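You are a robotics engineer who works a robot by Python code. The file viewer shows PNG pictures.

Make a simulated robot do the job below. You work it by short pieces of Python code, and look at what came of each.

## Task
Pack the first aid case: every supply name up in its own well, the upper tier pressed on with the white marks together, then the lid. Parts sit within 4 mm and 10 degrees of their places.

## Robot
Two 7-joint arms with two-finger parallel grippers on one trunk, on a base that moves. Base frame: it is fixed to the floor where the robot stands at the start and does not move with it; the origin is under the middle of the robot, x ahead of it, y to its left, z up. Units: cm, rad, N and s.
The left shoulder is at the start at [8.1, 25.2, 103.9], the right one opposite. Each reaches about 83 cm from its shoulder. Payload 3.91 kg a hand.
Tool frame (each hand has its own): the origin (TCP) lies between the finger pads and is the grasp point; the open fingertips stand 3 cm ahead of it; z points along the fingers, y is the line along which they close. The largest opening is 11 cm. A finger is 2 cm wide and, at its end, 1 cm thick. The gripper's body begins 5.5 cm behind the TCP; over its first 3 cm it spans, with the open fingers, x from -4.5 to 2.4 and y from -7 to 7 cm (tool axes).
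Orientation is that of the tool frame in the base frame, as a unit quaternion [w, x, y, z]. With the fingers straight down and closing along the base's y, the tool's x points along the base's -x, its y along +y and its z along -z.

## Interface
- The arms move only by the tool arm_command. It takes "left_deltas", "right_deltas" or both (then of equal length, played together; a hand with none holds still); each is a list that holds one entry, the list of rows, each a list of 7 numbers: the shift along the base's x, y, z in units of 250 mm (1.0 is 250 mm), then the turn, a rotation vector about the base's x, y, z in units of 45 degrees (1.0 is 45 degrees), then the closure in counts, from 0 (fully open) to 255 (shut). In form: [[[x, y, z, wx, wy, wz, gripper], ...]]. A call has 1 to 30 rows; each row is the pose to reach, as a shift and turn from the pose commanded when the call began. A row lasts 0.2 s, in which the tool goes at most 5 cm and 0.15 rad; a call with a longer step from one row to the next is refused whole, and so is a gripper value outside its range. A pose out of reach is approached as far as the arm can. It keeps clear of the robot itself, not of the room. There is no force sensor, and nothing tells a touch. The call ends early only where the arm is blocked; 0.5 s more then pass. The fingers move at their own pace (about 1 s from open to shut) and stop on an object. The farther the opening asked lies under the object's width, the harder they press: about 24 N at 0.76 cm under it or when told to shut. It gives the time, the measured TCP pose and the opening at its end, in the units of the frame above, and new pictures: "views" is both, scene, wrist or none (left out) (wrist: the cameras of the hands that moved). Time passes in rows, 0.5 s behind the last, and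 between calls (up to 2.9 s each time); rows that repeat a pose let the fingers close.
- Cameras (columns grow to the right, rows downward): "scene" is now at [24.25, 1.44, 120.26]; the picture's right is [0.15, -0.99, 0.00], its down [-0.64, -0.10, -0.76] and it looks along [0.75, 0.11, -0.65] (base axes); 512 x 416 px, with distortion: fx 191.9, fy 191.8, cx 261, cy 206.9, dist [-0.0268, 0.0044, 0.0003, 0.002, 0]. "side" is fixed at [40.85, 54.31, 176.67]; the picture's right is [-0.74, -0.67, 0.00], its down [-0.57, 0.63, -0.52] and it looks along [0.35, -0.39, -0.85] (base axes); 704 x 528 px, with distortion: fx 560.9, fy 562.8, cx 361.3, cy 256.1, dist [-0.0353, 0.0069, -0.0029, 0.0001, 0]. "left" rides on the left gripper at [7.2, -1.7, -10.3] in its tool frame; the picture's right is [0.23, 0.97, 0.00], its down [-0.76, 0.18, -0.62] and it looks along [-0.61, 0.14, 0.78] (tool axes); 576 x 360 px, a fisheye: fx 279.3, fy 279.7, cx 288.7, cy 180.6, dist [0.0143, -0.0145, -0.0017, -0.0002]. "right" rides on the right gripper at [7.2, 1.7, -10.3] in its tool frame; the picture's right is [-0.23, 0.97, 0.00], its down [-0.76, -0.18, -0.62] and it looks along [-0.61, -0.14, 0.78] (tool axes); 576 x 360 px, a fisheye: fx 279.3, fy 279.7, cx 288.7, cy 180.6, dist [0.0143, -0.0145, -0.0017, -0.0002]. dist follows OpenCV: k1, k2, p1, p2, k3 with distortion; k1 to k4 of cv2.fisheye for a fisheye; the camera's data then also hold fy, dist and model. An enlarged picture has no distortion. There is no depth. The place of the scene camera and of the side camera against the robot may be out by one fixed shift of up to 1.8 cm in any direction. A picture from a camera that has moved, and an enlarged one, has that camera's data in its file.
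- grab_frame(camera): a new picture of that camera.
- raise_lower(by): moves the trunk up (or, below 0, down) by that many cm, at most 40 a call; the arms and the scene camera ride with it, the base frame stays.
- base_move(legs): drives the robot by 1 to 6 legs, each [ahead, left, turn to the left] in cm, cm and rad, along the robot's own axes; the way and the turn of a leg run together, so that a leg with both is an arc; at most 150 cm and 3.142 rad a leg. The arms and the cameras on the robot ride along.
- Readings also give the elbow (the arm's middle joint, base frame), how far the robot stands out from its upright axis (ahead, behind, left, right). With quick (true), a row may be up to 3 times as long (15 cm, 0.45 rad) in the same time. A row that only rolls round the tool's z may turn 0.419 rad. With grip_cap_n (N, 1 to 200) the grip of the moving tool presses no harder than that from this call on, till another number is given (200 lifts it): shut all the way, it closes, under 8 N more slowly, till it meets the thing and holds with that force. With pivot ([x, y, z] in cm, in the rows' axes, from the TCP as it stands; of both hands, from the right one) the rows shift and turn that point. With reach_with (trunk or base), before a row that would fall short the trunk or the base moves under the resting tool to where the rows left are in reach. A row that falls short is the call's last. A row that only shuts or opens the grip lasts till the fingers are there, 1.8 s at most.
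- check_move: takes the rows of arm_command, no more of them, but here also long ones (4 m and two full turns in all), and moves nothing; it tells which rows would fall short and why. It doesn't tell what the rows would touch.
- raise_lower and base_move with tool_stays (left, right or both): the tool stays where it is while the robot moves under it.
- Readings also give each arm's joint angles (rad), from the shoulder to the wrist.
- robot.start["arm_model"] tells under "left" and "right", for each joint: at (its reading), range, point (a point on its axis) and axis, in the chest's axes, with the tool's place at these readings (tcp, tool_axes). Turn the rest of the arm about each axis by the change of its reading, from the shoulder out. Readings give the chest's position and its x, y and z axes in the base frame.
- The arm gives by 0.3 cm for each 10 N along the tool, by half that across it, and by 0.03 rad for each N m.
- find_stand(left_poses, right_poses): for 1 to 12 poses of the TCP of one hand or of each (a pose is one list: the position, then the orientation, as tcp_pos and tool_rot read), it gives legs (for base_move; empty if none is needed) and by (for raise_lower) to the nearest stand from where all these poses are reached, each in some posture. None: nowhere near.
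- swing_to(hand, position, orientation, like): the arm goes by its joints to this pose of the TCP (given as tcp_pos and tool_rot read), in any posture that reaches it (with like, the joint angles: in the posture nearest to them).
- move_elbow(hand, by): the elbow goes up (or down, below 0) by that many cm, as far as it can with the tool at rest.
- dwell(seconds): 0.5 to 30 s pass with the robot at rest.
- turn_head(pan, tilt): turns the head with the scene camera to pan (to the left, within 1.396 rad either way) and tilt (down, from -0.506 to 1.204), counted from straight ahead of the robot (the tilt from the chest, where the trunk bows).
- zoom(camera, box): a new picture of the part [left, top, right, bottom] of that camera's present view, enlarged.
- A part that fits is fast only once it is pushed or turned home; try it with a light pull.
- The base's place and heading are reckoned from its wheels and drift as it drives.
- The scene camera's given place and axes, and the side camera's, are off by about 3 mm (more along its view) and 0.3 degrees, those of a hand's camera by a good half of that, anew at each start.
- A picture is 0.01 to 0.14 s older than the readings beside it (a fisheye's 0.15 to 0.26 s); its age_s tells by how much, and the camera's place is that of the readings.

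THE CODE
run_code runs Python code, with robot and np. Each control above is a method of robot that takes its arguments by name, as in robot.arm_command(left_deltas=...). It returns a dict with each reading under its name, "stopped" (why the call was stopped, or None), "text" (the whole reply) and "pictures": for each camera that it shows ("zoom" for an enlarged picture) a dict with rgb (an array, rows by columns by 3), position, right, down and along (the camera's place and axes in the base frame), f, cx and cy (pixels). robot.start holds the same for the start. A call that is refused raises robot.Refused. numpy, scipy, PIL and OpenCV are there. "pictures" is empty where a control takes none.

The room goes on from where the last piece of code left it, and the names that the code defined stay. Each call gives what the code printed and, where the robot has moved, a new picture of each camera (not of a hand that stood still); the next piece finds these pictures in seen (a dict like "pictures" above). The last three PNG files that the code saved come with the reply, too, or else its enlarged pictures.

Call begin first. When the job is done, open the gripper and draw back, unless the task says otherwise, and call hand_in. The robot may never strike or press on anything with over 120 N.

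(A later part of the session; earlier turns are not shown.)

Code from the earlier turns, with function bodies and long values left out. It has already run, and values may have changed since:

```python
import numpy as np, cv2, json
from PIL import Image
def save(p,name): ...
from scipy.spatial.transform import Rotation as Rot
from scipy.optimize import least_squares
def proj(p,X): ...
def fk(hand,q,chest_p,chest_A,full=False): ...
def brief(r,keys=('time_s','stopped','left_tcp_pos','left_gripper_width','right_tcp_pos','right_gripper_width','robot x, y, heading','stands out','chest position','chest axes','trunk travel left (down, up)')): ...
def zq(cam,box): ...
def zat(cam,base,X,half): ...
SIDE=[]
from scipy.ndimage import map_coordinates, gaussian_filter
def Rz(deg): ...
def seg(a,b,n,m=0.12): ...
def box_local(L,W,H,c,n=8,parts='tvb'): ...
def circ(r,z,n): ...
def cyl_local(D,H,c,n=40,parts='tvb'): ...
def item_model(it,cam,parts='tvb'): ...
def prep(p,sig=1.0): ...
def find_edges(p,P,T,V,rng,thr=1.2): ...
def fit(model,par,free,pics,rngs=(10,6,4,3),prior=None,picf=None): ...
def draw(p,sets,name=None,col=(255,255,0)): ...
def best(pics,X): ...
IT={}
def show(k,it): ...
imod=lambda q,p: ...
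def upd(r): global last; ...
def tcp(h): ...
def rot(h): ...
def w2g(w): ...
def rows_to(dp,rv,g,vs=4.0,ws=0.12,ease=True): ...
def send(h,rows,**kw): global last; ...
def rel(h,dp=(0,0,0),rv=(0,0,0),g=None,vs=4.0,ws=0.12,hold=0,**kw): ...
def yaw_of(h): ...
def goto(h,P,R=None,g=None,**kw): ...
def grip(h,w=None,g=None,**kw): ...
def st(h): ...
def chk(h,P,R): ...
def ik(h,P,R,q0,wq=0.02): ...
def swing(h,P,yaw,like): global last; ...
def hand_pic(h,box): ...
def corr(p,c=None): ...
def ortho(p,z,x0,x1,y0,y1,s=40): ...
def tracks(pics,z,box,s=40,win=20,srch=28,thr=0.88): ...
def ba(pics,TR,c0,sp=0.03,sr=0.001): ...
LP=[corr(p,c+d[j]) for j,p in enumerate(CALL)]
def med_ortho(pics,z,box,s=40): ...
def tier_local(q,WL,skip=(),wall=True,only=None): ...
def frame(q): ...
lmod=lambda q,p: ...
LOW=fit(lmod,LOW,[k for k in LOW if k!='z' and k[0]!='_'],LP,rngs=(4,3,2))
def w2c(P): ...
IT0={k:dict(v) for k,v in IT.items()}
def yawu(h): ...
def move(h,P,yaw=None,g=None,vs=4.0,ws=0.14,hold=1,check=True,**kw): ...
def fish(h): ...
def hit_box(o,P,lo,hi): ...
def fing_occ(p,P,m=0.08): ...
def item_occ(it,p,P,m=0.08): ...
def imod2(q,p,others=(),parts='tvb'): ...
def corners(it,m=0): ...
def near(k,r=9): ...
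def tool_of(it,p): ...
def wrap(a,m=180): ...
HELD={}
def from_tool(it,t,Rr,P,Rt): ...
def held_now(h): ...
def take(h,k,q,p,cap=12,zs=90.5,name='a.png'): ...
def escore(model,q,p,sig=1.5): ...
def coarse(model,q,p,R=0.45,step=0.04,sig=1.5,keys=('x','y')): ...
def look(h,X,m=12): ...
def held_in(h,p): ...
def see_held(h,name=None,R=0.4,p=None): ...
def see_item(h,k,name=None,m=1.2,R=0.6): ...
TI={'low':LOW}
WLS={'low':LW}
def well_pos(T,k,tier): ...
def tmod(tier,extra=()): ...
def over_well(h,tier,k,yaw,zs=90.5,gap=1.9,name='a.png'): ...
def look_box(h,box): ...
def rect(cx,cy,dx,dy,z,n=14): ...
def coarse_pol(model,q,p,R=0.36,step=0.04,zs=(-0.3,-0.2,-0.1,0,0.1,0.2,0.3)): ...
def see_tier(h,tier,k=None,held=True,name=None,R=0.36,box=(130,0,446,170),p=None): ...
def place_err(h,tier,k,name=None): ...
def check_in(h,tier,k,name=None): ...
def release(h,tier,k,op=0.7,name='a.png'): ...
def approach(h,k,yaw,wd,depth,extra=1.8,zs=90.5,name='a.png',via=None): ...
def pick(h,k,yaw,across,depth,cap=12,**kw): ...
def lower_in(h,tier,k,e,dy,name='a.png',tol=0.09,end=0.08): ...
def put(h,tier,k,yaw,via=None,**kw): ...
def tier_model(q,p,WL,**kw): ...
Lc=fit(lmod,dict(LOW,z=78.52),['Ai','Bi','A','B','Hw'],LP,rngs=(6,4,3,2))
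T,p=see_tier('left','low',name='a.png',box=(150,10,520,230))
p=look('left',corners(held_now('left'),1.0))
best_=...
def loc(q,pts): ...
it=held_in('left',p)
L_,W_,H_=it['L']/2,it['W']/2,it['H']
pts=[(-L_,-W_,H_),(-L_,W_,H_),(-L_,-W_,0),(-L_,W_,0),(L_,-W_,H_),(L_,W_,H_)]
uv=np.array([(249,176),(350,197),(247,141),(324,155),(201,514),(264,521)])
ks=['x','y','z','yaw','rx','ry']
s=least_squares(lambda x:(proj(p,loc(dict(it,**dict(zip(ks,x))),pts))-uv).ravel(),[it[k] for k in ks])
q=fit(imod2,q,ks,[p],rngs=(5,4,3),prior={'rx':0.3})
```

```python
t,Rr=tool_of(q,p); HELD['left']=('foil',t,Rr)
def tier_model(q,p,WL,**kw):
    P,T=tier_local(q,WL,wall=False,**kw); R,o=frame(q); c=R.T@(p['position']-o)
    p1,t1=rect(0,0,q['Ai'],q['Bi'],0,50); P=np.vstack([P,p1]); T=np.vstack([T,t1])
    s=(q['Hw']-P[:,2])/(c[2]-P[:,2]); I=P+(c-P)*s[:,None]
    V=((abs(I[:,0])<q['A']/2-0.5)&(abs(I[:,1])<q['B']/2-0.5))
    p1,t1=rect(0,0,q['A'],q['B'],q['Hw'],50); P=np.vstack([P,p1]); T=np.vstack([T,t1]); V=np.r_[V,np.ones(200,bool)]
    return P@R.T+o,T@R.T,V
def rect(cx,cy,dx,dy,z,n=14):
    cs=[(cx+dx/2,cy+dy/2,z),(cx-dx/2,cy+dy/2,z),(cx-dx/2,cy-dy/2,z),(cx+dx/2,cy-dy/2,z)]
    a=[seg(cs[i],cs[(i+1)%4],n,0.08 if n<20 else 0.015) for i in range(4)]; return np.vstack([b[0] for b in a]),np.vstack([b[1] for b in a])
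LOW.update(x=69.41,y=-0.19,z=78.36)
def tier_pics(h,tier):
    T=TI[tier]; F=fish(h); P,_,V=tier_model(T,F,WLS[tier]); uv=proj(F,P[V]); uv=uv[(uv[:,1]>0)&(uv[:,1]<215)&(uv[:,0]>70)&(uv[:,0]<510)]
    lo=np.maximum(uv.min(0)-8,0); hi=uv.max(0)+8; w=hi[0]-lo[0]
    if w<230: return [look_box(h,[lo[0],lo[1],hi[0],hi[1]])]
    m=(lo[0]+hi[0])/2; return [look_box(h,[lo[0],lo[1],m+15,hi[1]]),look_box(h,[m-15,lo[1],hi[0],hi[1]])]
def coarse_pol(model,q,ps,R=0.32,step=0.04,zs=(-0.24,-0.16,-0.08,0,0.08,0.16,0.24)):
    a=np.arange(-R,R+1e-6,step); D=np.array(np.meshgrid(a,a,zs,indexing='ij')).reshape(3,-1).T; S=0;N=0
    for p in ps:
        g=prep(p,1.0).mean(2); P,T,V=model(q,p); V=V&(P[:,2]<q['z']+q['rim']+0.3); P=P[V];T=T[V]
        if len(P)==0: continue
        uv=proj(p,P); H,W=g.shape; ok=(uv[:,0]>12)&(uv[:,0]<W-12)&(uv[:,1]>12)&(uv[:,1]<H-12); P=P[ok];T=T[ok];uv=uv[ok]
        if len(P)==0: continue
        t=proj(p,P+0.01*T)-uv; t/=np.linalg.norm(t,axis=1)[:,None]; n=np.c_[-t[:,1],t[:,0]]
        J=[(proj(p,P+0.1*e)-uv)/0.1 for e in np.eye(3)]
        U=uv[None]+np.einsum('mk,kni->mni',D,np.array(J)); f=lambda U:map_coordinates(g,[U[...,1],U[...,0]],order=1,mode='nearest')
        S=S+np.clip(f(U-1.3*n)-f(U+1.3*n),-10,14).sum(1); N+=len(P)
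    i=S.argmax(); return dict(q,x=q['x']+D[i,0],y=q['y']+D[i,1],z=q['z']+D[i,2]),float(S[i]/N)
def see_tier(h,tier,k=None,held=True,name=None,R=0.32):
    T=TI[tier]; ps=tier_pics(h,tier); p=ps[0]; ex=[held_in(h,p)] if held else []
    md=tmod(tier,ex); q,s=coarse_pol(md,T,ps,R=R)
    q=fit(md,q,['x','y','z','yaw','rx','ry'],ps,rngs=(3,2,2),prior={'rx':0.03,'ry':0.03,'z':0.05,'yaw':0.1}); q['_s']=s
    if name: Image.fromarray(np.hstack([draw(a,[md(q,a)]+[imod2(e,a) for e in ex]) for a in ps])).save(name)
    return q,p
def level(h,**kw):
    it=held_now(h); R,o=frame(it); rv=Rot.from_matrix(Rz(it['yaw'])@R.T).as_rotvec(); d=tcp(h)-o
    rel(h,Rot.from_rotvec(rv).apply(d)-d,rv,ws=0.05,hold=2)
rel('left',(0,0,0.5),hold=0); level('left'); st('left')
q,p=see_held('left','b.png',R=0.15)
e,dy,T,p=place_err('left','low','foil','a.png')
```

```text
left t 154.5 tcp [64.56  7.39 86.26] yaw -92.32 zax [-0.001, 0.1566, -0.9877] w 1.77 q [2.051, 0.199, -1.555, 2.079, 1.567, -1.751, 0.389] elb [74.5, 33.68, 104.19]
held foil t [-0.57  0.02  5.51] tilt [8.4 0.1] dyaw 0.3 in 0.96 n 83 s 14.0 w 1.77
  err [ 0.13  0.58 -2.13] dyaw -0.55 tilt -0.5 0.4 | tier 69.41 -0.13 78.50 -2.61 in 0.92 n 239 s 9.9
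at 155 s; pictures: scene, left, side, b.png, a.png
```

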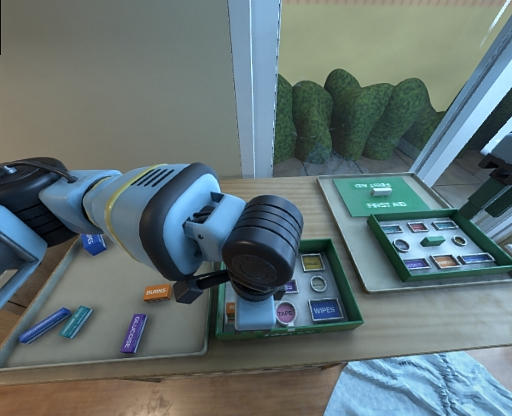

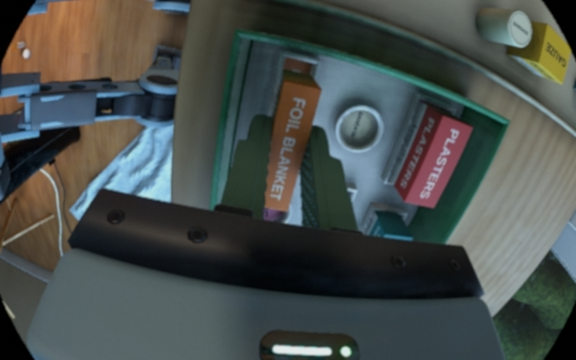

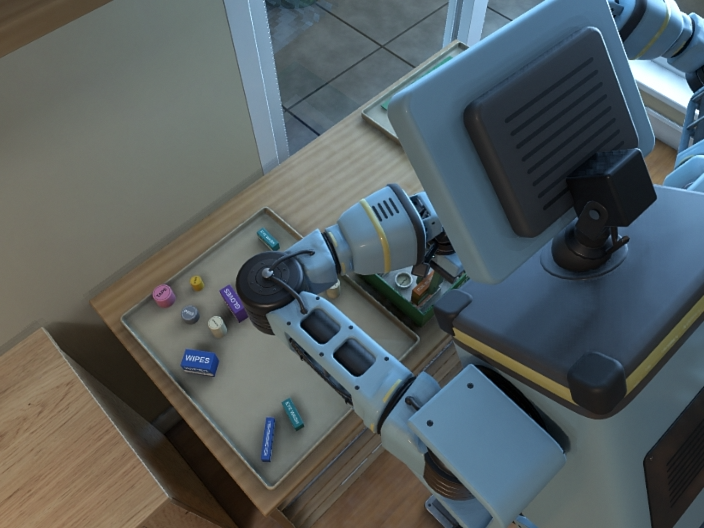

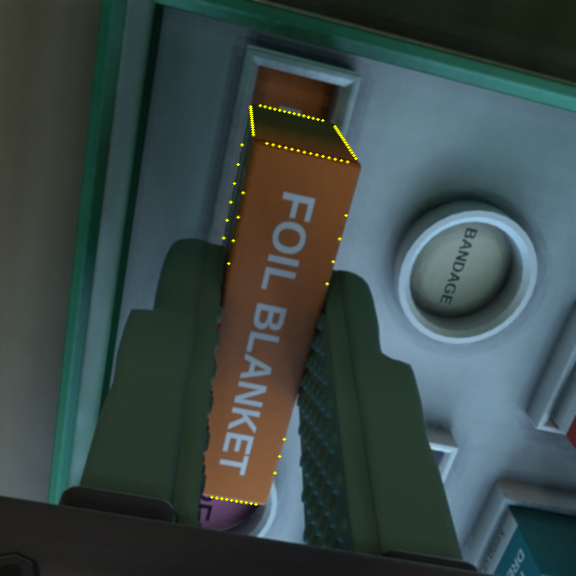

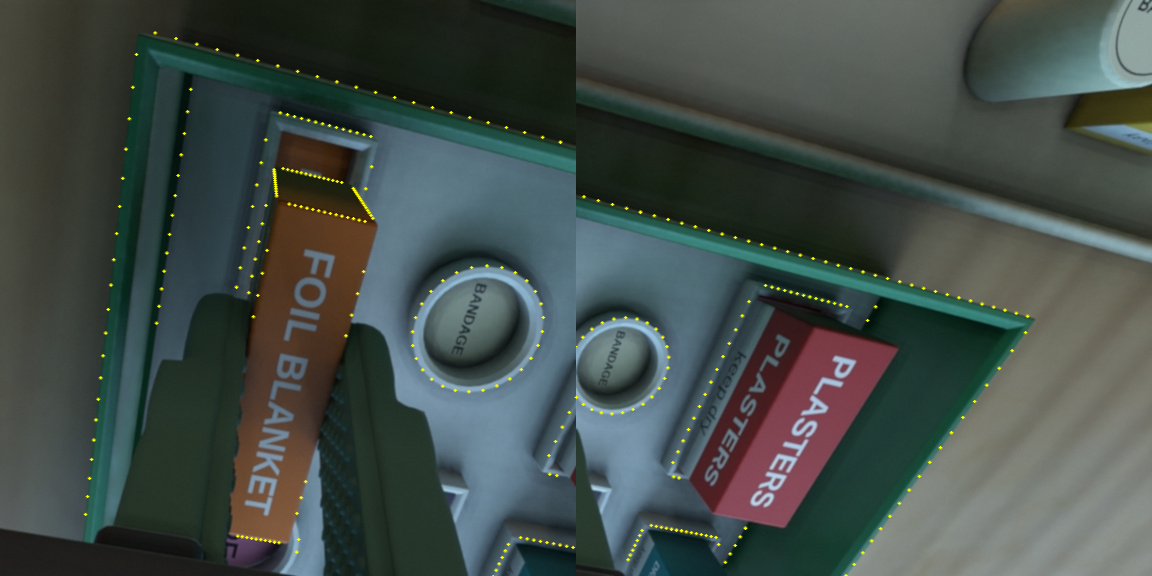

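```python
def lower_in(h,tier,k,e,dy,name='a.png',tol=0.08,end=0.08):
    rim=TI[tier]['rim']
    for i in range(5):
        gn=1.0 if i==0 else 0.7
        rel(h,(e[0]*gn,e[1]*gn,min(0,e[2]+rim+0.4)),(0,0,np.radians(dy)*gn),vs=0.5,hold=2); e,dy,T,p=place_err(h,tier,k,name)
        assert T['_in']>0.8 and np.hypot(e[0],e[1])<0.45 and abs(T['z']-TI[tier]['z'])<0.28
        if max(abs(e[0]),abs(e[1]))<tol and abs(dy)<0.7: break
    assert max(abs(e[0]),abs(e[1]))<0.13
    rel(h,(e[0]*.6,e[1]*.6,e[2]+0.55),vs=0.3,hold=1); e,dy,T,p=place_err(h,tier,k,name)
    assert e[2]>-0.8 and np.hypot(e[0],e[1])<0.25
    slip(h)
    rel(h,(e[0]*.5,e[1]*.5,e[2]+end),vs=0.3,hold=1); out=place_err(h,tier,k,name); slip(h); return out
def slip(h,lim=3.0):
    p=look(h,corners(held_now(h),1.0)); it=held_in(h,p); md=lambda q,pp:imod2(q,pp,(),'t'); P,T,V=md(it,p); draw(p,[(P,T,V)],'b.png')
    idx,e,n=find_edges(p,P,T,V,10); r=abs(((proj(p,P[idx])-e)*n).sum(1)); print('  slip px med %.1f p75 %.1f n %d/%d'%(np.median(r),np.percentile(r,75),len(r),V.sum()))
    assert np.median(r)<lim and len(r)>0.4*V.sum()
def put(h,tier,k,yaw,via=None,**kw):
    if via is not None: move(h,[via[0],via[1],tcp(h)[2]],via[2],hold=0)
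    e,dy,T,p=over_well(h,tier,k,yaw); assert T['_in']>0.8
    e,dy,T,p=lower_in(h,tier,k,e,dy,**kw); assert abs(e[2])<0.3
rel('left',(e[0],e[1],0),hold=2); e,dy,T,p=place_err('left','low','foil')
e,dy,T,p=lower_in('left','low','foil',e,dy)
```

```text
err [-0.05 -0.1  -2.15] dyaw -0.50 tilt -0.6 0.4 | tier 69.40 -0.11 78.48 -2.58 in 0.92 n 201 s 10.0
  err [-0.03  0.04 -1.42] dyaw 0.02 tilt -0.5 0.4 | tier 69.39 -0.15 78.46 -2.56 in 0.88 n 196 s 9.8
  err [-0.05  0.05 -0.75] dyaw -0.36 tilt -0.5 0.4 | tier 69.43 -0.15 78.20 -2.84 in 0.91 n 177 s 9.4
  slip px med 0.4 p75 1.5 n 35/35
  err [ 0.04 -0.06 -0.03] dyaw 0.04 tilt -0.4 0.1 | tier 69.54 -0.29 78.53 -2.52 in 0.91 n 178 s 10.1
  slip px med 0.2 p75 0.6 n 35/35
at 158 s; pictures: scene, left, side, a.png, b.png
```

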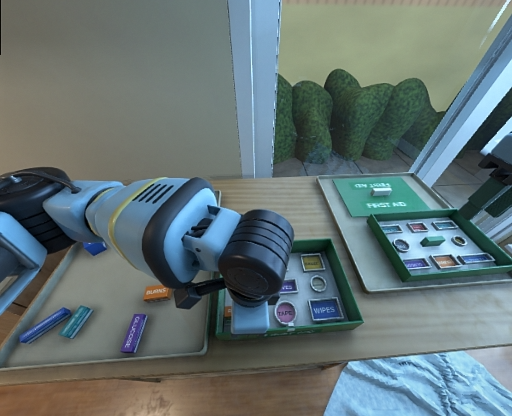

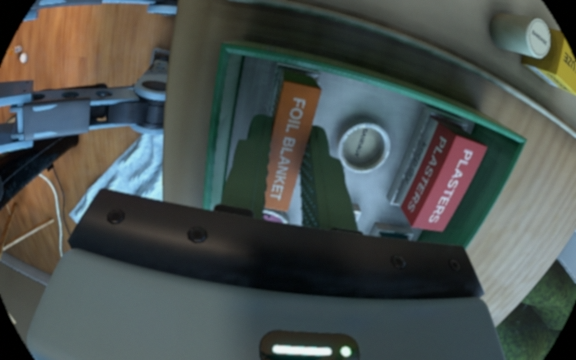

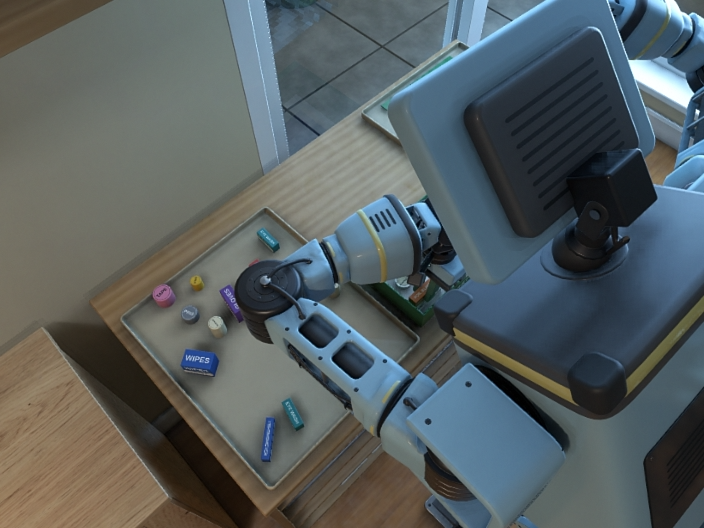

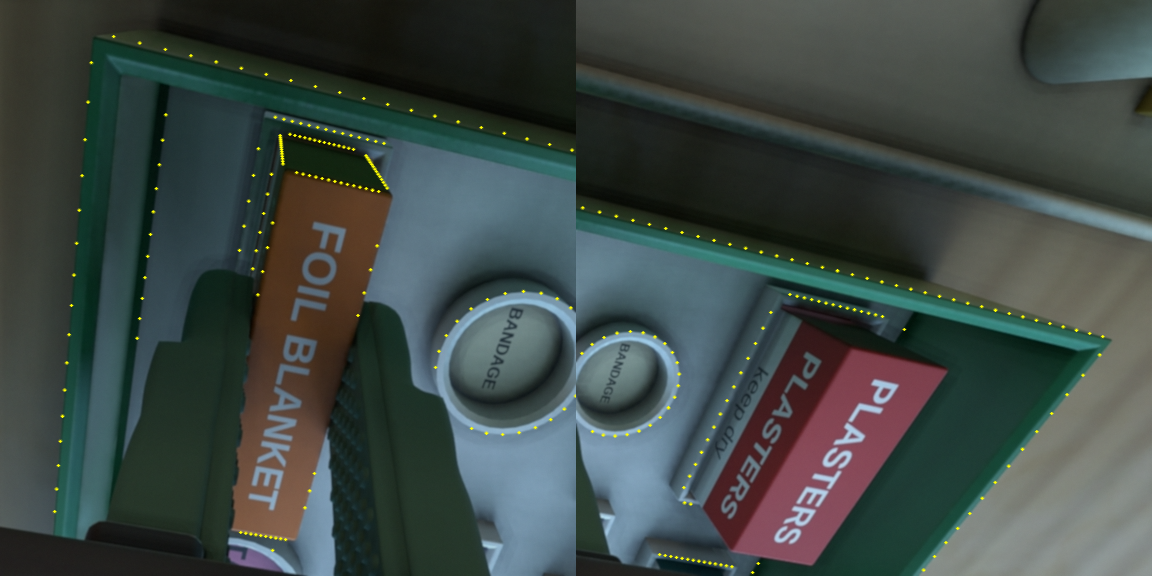

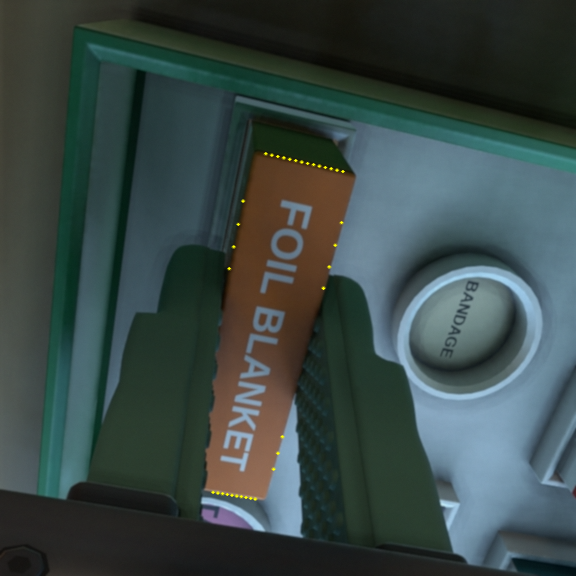

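```python
q=release('left','low','foil',name='c.png')
IT['band1'],IT['band2']=IT['band2'],IT['band1']; IT0['band1'],IT0['band2']=IT0['band2'],IT0['band1']
ims=[];TXT={}
for k,g0 in dict(tape=-95,balm=135,pins=-165,band1=-5,band2=-170).items():
    it=IT0[k]; p=best(SIDE,[it['x'],it['y'],81]); o=ortho(p,it['z']+it['H'],it['x']-2,it['x']+2,it['y']-2,it['y']+2,60); ims.append(o)
    g=o.mean(2); a,b=np.mgrid[:240,:240]-119.5; m=np.hypot(a,b)<0.74*it['L']/2*60; dv=abs(g-np.median(g[m])); sel=m&(dv>0.5*np.percentile(dv[m],98))
    X=np.c_[-a[sel],-b[sel]]; v=np.linalg.svd(X-X.mean(0),full_matrices=False)[2][0]; an=np.degrees(np.arctan2(v[1],v[0])); TXT[k]=g0+wrap(an-g0); print(k,TXT[k])
Image.fromarray(np.hstack(ims)).save('a.png')
```

```text
SEATED? foil off [-0.01  0.08 -0.03] dyaw -0.3 in 0.88 tier in 0.91
tape -85.90014441043235
balm 129.41150971899557
pins -161.73183590576377
band1 -5.874971145343693
band2 -181.50542045248426
at 161 s; pictures: scene, left, side, c.png, a.png
```

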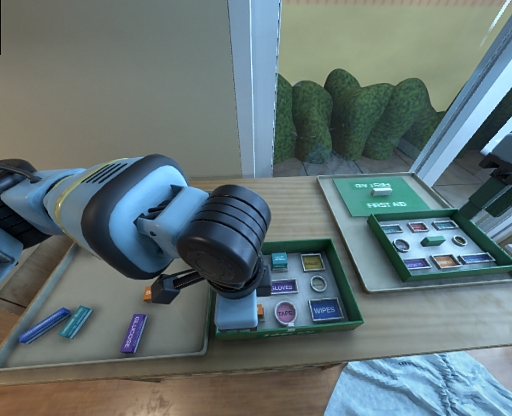

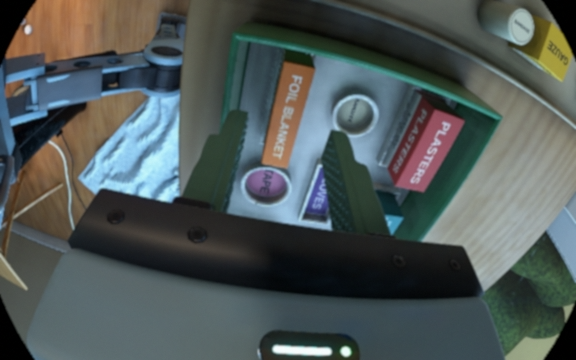

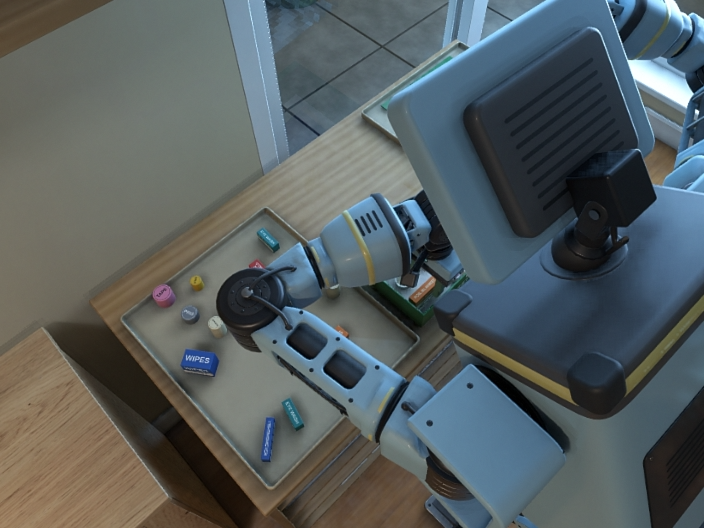

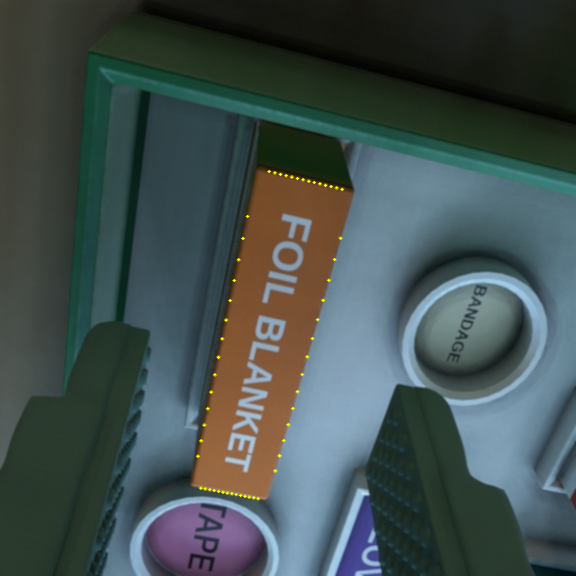

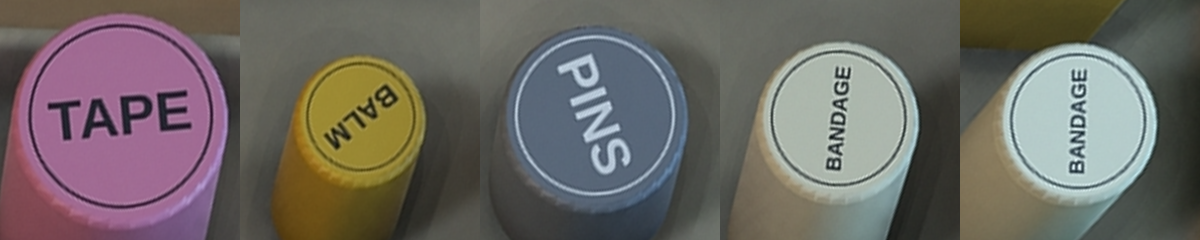

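```python
TXT['band2']=-1.5
for k,d in dict(tape=3.05,balm=1.8,pins=2.47,band1=2.25,band2=2.25).items(): IT[k]['ring']=d
def cyl_local2(q,c,n=60,parts='tvb'):
    r=q['L']/2;H=q['H'];b=0.045;P=[];T=[];V=[]
    p,t=circ(q['ring']/2,H,n);P.append(p);T.append(t);V.append(np.full(n,'t' in parts))
    p,t=circ(r-b,H-b,n);P.append(p);T.append(t);V.append((p[:,:2]@c[:2]<0)&('t' in parts))
    p,t=circ(r-b,b,n);P.append(p);T.append(t);V.append((p[:,:2]@c[:2]>1.3*r*r)&('b' in parts))
    d=np.hypot(c[0],c[1]); a0=np.arctan2(c[1],c[0]); da=np.arccos(min(r/max(d,1e-6),1))
    for s in(1,-1):
        a=a0+s*da; p,t=seg((r*np.cos(a),r*np.sin(a),0),(r*np.cos(a),r*np.sin(a),H),14);P.append(p);T.append(t);V.append(np.full(14,d>r and 'v' in parts))
    return np.vstack(P),np.vstack(T),np.concatenate(V)
def imod2(q,p,others=(),parts='tvb'):
    R,o=frame(q); c=R.T@(p['position']-o)
    P,T,V=box_local(q['L'],q['W'],q['H'],c,n=14,parts=parts) if q['kind']=='box' else cyl_local2(q,c,parts=parts)
    P=P@R.T+o; V=V&~fing_occ(p,P)
    for it in others: V=V&~item_occ(it,p,P)
    return P,T@R.T,V
for k in ('tape','balm','pins','band1','band2'):
    it=dict(IT0[k],ring=IT[k]['ring'],L=IT[k]['L'],W=IT[k]['L']); X=[it['x'],it['y'],80.5]
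    q=fit(imod2,it,['x','y','ring','H'],[best(SIDE,X)],rngs=(3,2,2)); show(k,q); IT[k]['ring']=q['ring']
q,p=pick('left','band1',84,'W',1.5,via=(80,28,0)); st('left')
```

```text
tape      x 102.49 y 43.04 z 78.99 yaw 0.00 L 3.56 W 3.56 H 3.03 _n 147.00 _in 0.91 _med 0.47 ring 3.01
balm      x 100.12 y 36.87 z 79.02 yaw 0.00 L 2.18 W 2.18 H 2.48 _n 148.00 _in 0.98 _med 0.33 ring 1.77
pins      x 95.78 y 41.96 z 79.08 yaw 0.00 L 2.93 W 2.93 H 2.03 _n 121.00 _in 0.85 _med 0.55 ring 2.47
band1     x 89.61 y 40.30 z 79.00 yaw 0.00 L 2.67 W 2.67 H 4.04 _n 147.00 _in 0.97 _med 0.47 ring 2.23
band2     x 79.38 y 19.87 z 79.00 yaw 0.00 L 2.67 W 2.67 H 4.12 _n 147.00 _in 0.95 _med 0.40 ring 2.22
hover band1 [88.47 39.16 78.54] moved [-0.14 -0.19  0.24] yaw 0.1 in 0.74
  in tool [0.13 0.07 5.2 ] dyaw 6.3 in 0.70
  in tool [0.06 0.07 5.4 ] dyaw 6.3 in 0.73
closed 2.61
held band1 t [0.05 0.02 5.51] tilt [-1.3  0.5] dyaw 6.3 in 0.90 n 116 s 12.2 w 2.61
left t 173.8 tcp [88.66 38.71 90.35] yaw 83.84 zax [-0.0012, 0.0043, -1.0] w 2.61 q [2.061, 1.0, -1.407, 1.649, 1.541, -1.684, 2.225] elb [64.51, 57.68, 105.8]
at 174 s; pictures: scene, left, side, a.png, b.png
```

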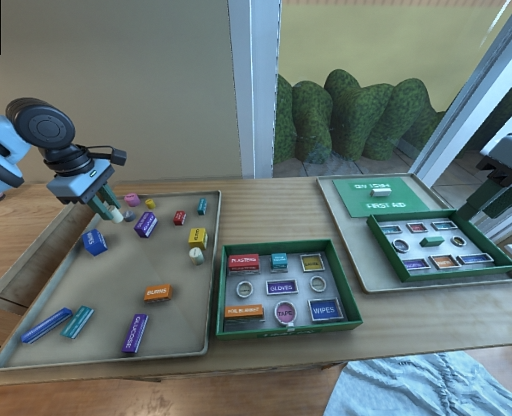

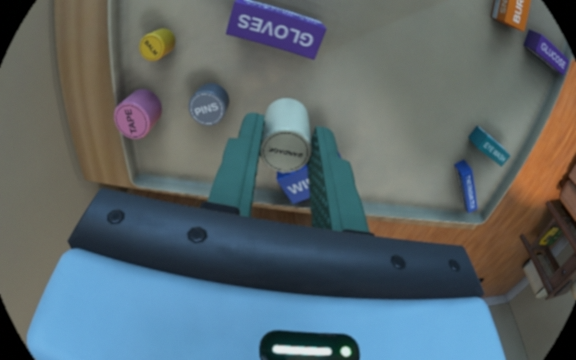

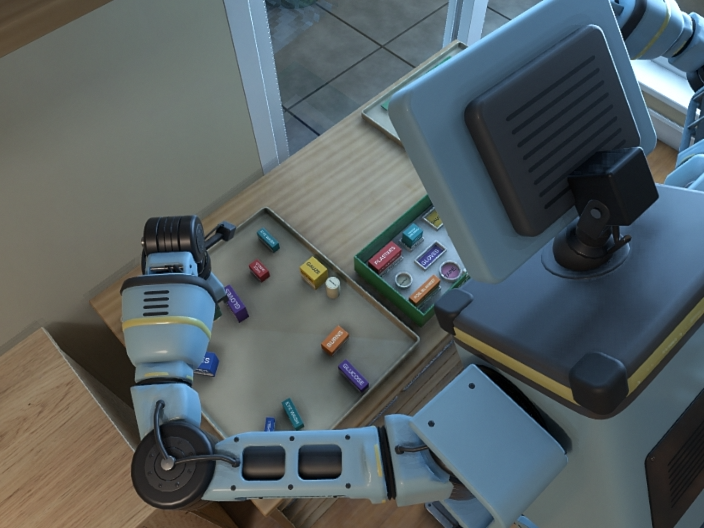

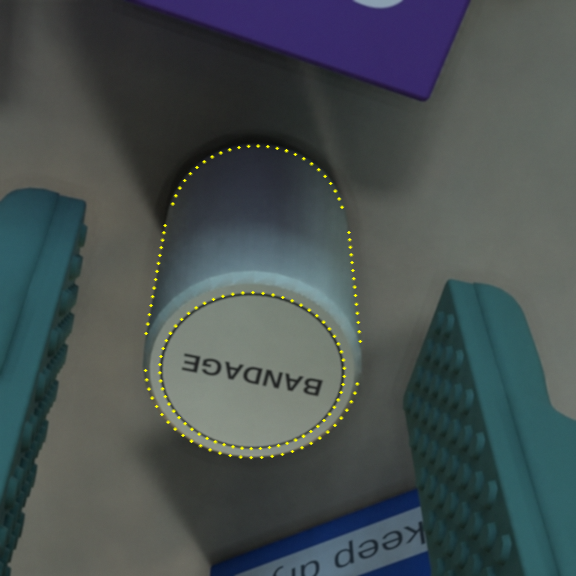

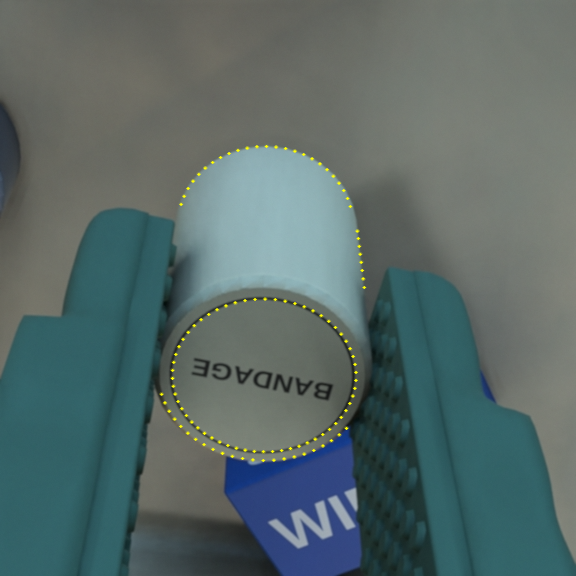

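```python
for k,H in dict(band1=4.07,band2=4.07,tape=3.0,balm=2.44,pins=2.05).items(): IT[k]['H']=H
IT['band1']['ring']=IT['band2']['ring']=2.245
q,p=see_held('left','c.png',R=0.2)
put('left','low','band1',-2.45,via=(78,22,30))
```

```text
held band1 t [-0.02  0.06  5.7 ] tilt [-1.1 -0.2] dyaw 6.3 in 0.89 n 115 s 11.9 w 2.61
  err [-0.14  0.09 -5.26] dyaw 0.00 tilt -0.8 0.2 | tier 69.43 -0.17 78.56 -2.41 in 0.96 n 480 s 12.5
  err [-0.09  0.02 -1.88] dyaw 0.00 tilt -0.9 0.2 | tier 69.39 -0.18 78.54 -2.53 in 0.99 n 356 s 12.6
  err [ 0.07 -0.11 -1.35] dyaw 0.00 tilt -0.9 0.3 | tier 69.31 -0.15 78.52 -2.55 in 0.98 n 351 s 12.3
  err [-0.01  0.01 -1.26] dyaw 0.00 tilt -0.9 0.3 | tier 69.47 -0.04 78.54 -2.41 in 0.99 n 351 s 12.1
  err [-0.01  0.02 -0.7 ] dyaw 0.00 tilt -0.9 0.3 | tier 69.43 -0.16 78.29 -2.45 in 0.96 n 356 s 12.1
  slip px med 0.5 p75 1.4 n 82/82
  err [-0.03 -0.05 -0.07] dyaw 0.00 tilt -0.9 0.2 | tier 69.33 -0.16 78.31 -2.50 in 0.99 n 349 s 12.3
  slip px med 0.4 p75 1.3 n 82/82
at 182 s; pictures: scene, left, side, c.png, a.png, b.png
```

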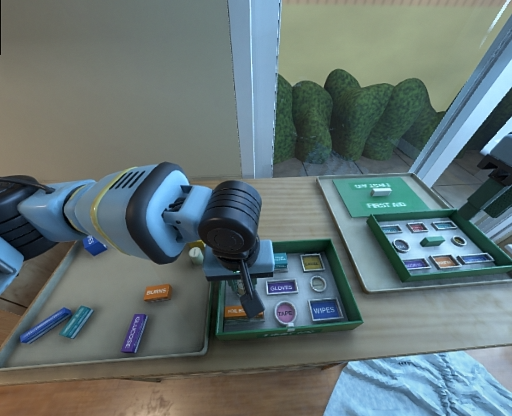

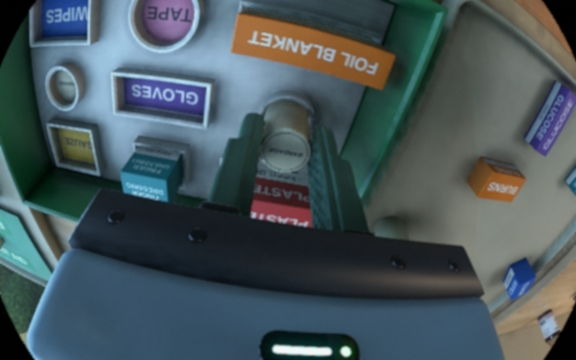

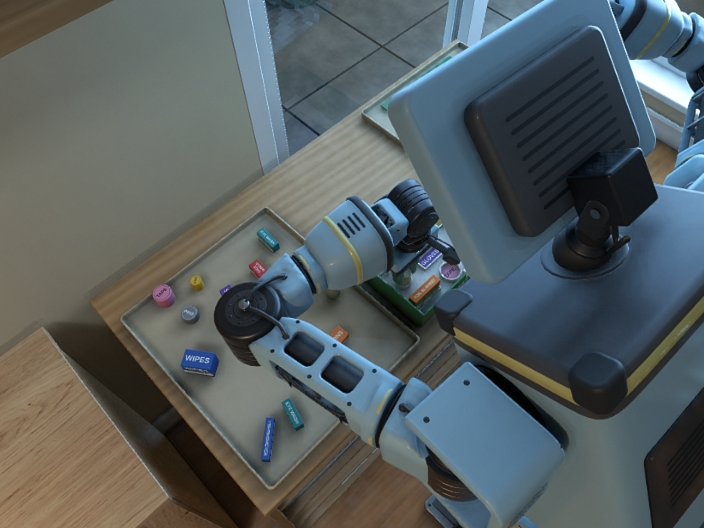

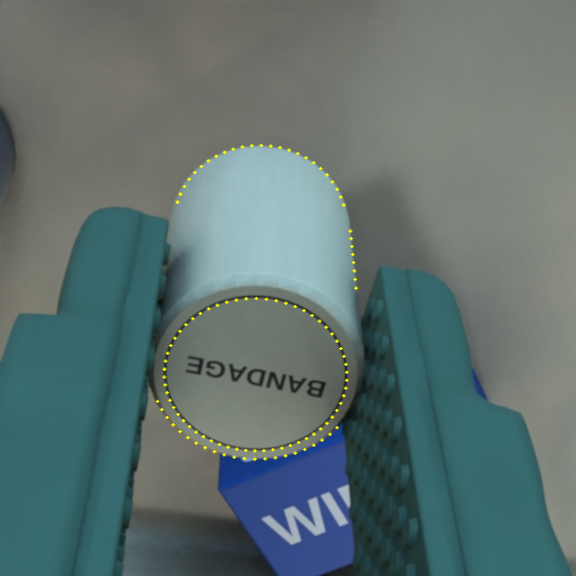

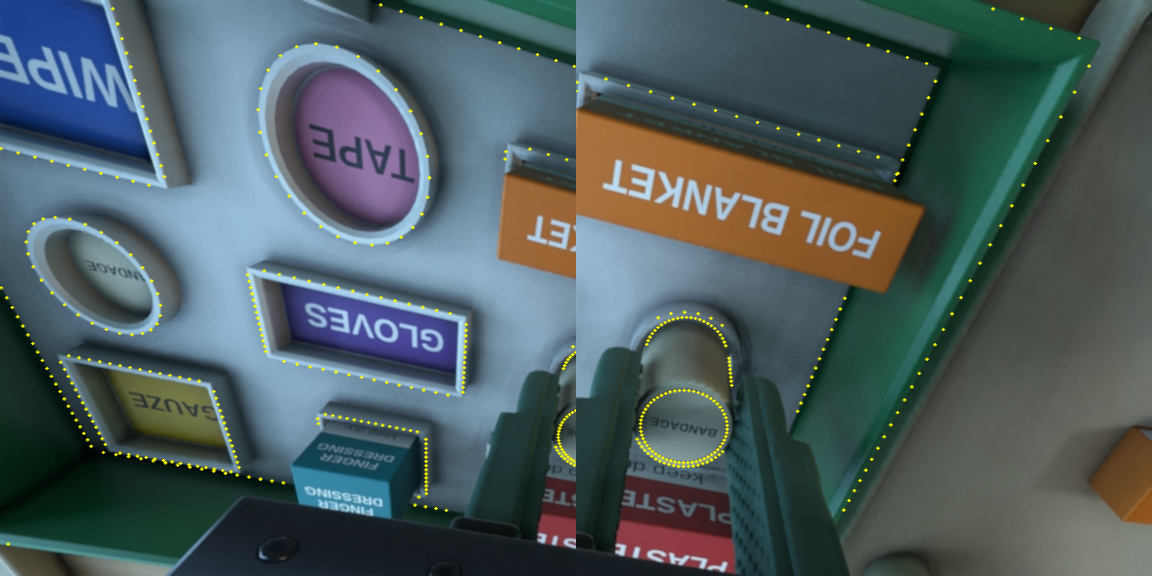

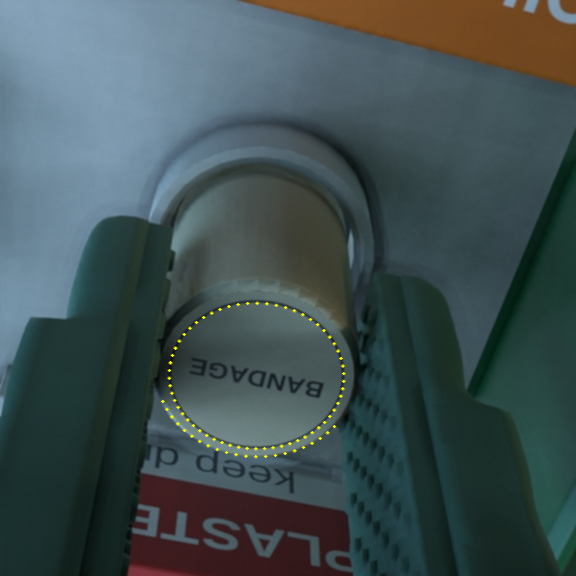

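```python
q=release('left','low','band1',name='c.png')
q,p=pick('left','band2',-1.5,'W',1.5)
put('left','low','band2',-92.45)
```

```text
SEATED? band1 off [0.01 0.04 0.03] dyaw 0.0 in 0.87 tier in 0.98
hover band2 [78.29 18.87 78.37] moved [-0.15  0.01  0.07] yaw 0.1 in 0.84
  in tool [ 0.12 -0.05  5.91] dyaw 1.7 in 0.85
  in tool [ 0.   -0.04  5.52] dyaw 1.7 in 0.85
closed 2.59
held band2 t [-0.05  0.03  5.64] tilt [-0.9  0.2] dyaw 1.4 in 0.80 n 116 s 12.4 w 2.59
  err [-0.01 -0.1  -5.24] dyaw 0.00 tilt -0.0 1.2 | tier 69.41 -0.18 78.51 -2.38 in 1.00 n 362 s 13.6
  err [ 0.27  0.21 -1.74] dyaw 0.00 tilt -0.0 1.3 | tier 69.41 -0.05 78.35 -2.46 in 0.98 n 316 s 13.3
  err [-0.11 -0.05 -1.45] dyaw 0.00 tilt -0.0 1.2 | tier 69.46 -0.17 78.42 -2.36 in 0.99 n 307 s 13.2
  err [-0.02 -0.06 -1.35] dyaw 0.00 tilt -0.0 1.1 | tier 69.46 -0.28 78.55 -2.33 in 0.98 n 304 s 13.2
  err [ 0.   -0.07 -0.68] dyaw 0.00 tilt 0.0 1.2 | tier 69.43 -0.09 78.40 -2.46 in 0.99 n 274 s 13.3
  slip px med 0.8 p75 2.4 n 82/82
  err [-0.08 -0.04 -0.07] dyaw 0.00 tilt -0.0 1.3 | tier 69.53 -0.15 78.46 -2.49 in 0.99 n 271 s 13.1
  slip px med 0.8 p75 1.9 n 82/82
at 202 s; pictures: scene, left, side, c.png, a.png, b.png
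```

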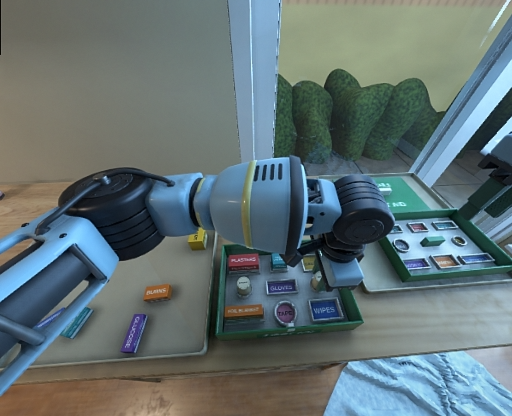

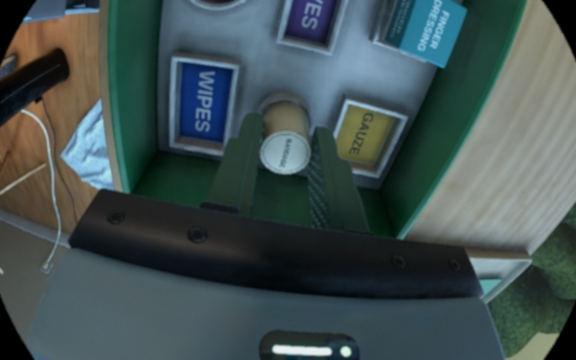

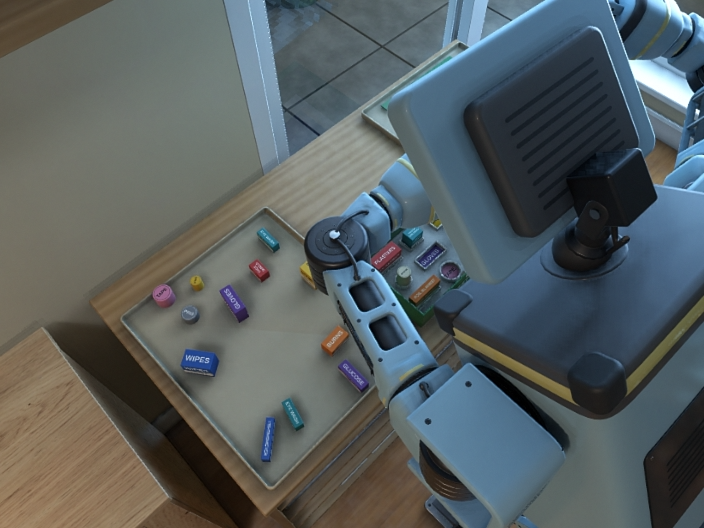

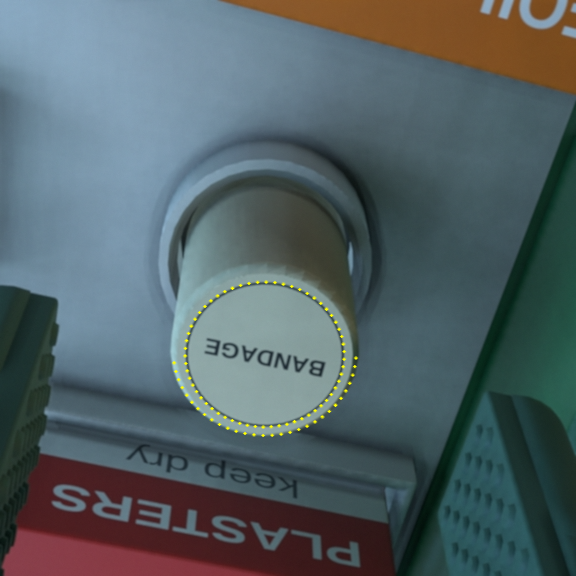

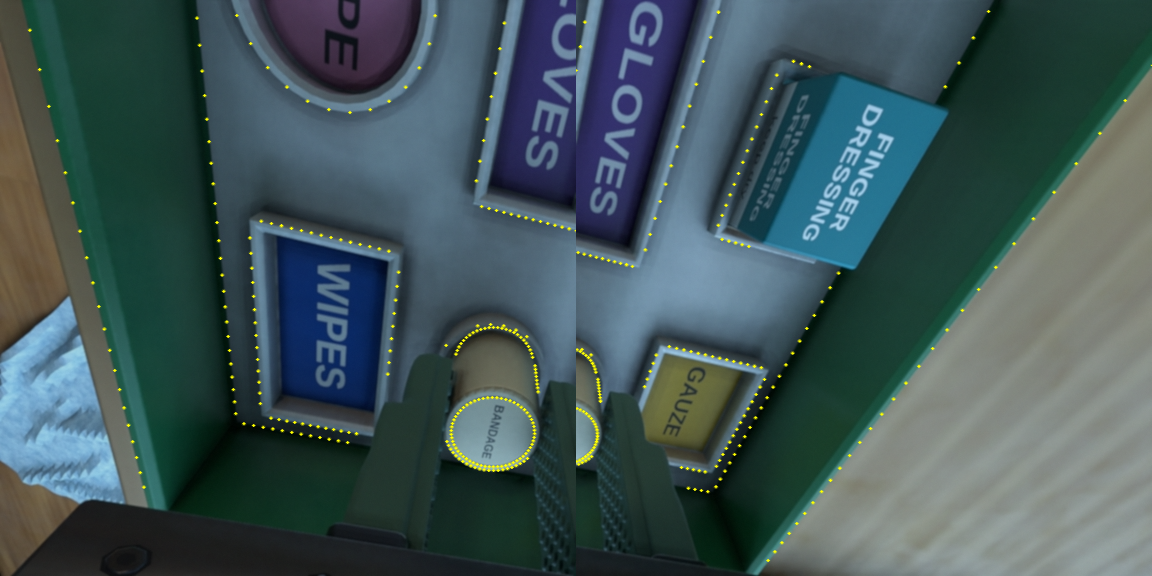

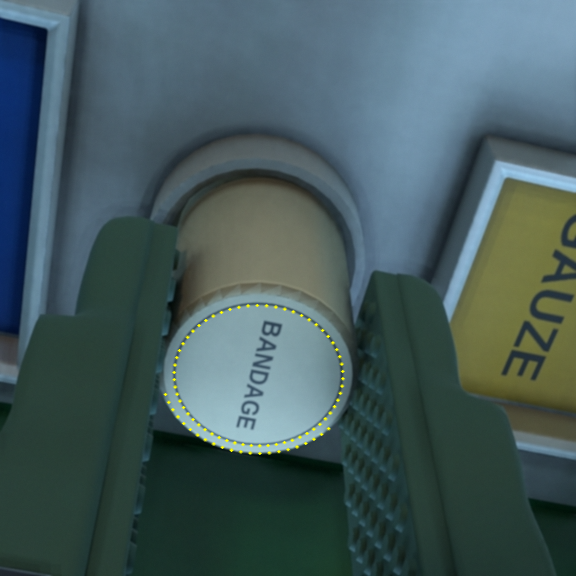

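```python
q=release('left','low','band2',name='c.png')
q,p=pick('left','gauze',-92,'L',1.5)
put('left','low','gauze',-2.45)
```

```text
SEATED? band2 off [0.06 0.08 0.03] dyaw 0.0 in 0.92 tier in 0.98
hover gauze [83.45 19.02 78.41] moved [ 0.04 -0.03  0.11] yaw -2.0 in 0.84
  in tool [-0.   -0.17  5.28] dyaw -0.3 in 0.79
  in tool [0.11 0.04 5.47] dyaw -0.3 in 0.87
closed 4.15
held gauze t [0.06 0.07 5.54] tilt [-0.7 -0.5] dyaw 0.0 in 0.97 n 74 s 12.7 w 4.15
  err [-0.19  0.13 -5.33] dyaw 0.08 tilt 0.7 -0.7 | tier 69.33 -0.08 78.51 -2.39 in 0.87 n 396 s 10.7
  err [ 0.01  0.04 -1.78] dyaw 0.20 tilt 0.7 -0.7 | tier 69.44 -0.19 78.41 -2.28 in 0.92 n 345 s 10.0
  err [-0.08 -0.01 -1.32] dyaw 0.18 tilt 0.8 -0.6 | tier 69.52 -0.18 78.40 -2.44 in 0.95 n 317 s 10.2
  err [-0.    0.04 -1.38] dyaw -0.29 tilt 0.8 -0.5 | tier 69.46 -0.11 78.49 -2.40 in 0.96 n 324 s 9.9
  err [-0.01 -0.09 -0.73] dyaw -0.39 tilt 0.7 -0.5 | tier 69.38 -0.30 78.28 -2.38 in 0.92 n 296 s 9.9
  slip px med 1.2 p75 3.4 n 32/32
  err [-0.03 -0.13 -0.11] dyaw -0.39 tilt 0.7 -0.6 | tier 69.39 -0.21 78.31 -2.38 in 0.94 n 277 s 9.8
  slip px med 1.2 p75 3.3 n 32/32
at 222 s; pictures: scene, left, side, c.png, a.png, b.png
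```

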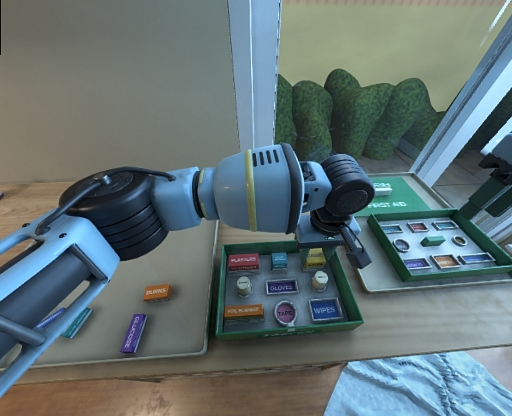

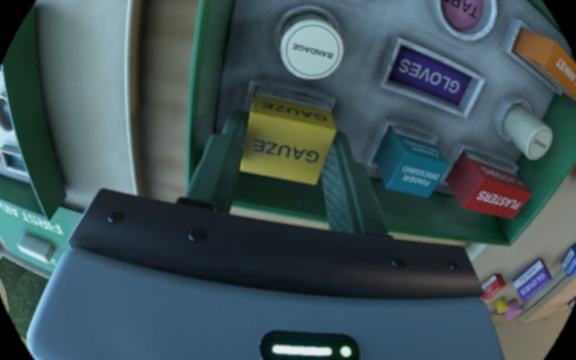

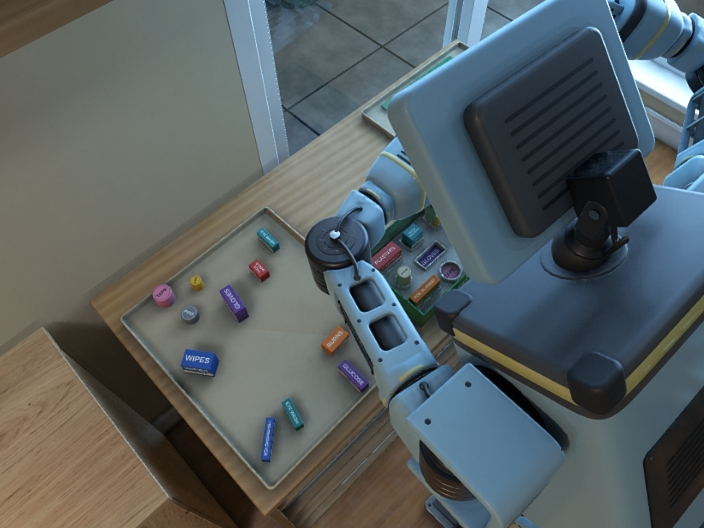

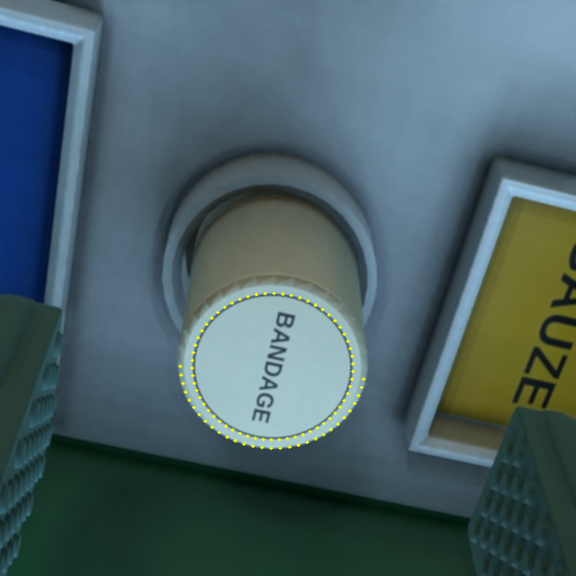

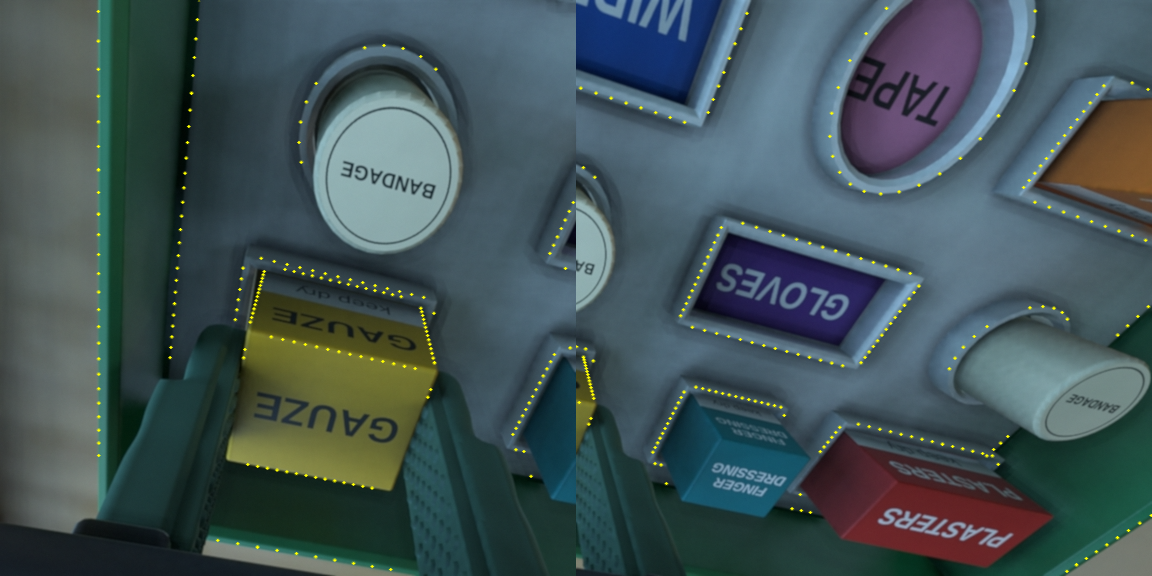

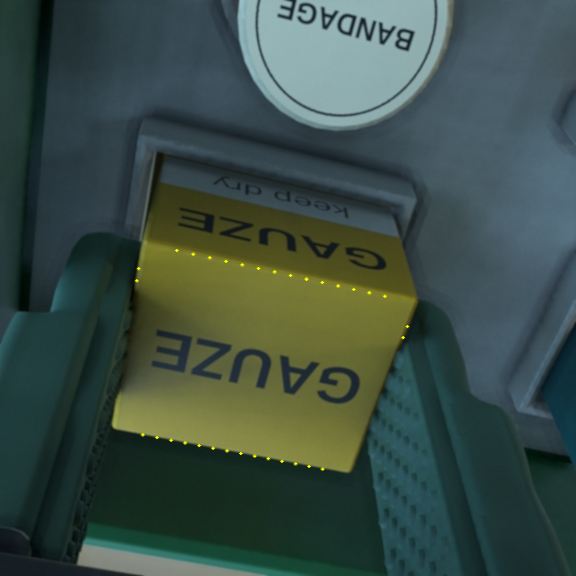

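```python
q=release('left','low','gauze',name='c.png')
q,p=pick('left','wipes',-145.7,'W',1.3,via=(80,22,-70))
put('left','low','wipes',-92.45,via=(76,15,-110))
```

```text
SEATED? gauze off [ 0.03  0.07 -0.03] dyaw 0.3 in 0.95 tier in 0.90
hover wipes [85.51 46.   78.28] moved [-0.03 -0.1  -0.02] yaw 34.2 in 0.88
  in tool [-0.06 -0.06  5.56] dyaw -0.4 in 0.99
closed 3.12
held wipes t [-0.06  0.05  5.55] tilt [ 0.5 -0.4] dyaw -0.0 in 0.99 n 78 s 14.0 w 3.12
  err [ 0.05 -0.02 -5.41] dyaw -0.12 tilt -0.7 0.5 | tier 69.46 -0.22 78.44 -2.37 in 0.98 n 334 s 11.1
  err [-0.07  0.   -2.14] dyaw -0.27 tilt -0.2 0.5 | tier 69.52 -0.19 78.39 -2.51 in 0.83 n 272 s 11.1
  err [-0.05 -0.11 -1.28] dyaw -0.16 tilt -0.2 0.3 | tier 69.50 -0.15 78.48 -2.42 in 0.81 n 258 s 10.8
  err [ 0.07  0.01 -1.3 ] dyaw -0.32 tilt -0.2 0.4 | tier 69.47 -0.09 78.41 -2.44 in 0.77 n 249 s 10.8
Traceback (most recent call last):
  File "code53", line 4, in <module>
    put('left','low','wipes',-92.45,via=(76,15,-110))
    ~~~^^^^^^^^^^^^^^^^^^^^^^^^^^^^^^^^^^^^^^^^^^^^^^
  File "code47", line 21, in put
    e,dy,T,p=lower_in(h,tier,k,e,dy,**kw); assert abs(e[2])<0.3
             ~~~~~~~~^^^^^^^^^^^^^^^^^^^^
  File "code47", line 7, in lower_in
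    assert T['_in']>0.8 and np.hypot(e[0],e[1])<0.45 and abs(T['z']-TI[tier]['z'])<0.28
           ^^^^^^^^^^^^^^^^^^^^^^^^^^^^^^^^^^^^^^^^^^^^^^^^^^^^^^^^^^^^^^^^^^^^^^^^^^^^
AssertionError
at 245 s; pictures: scene, left, side, c.png, b.png, a.png
```

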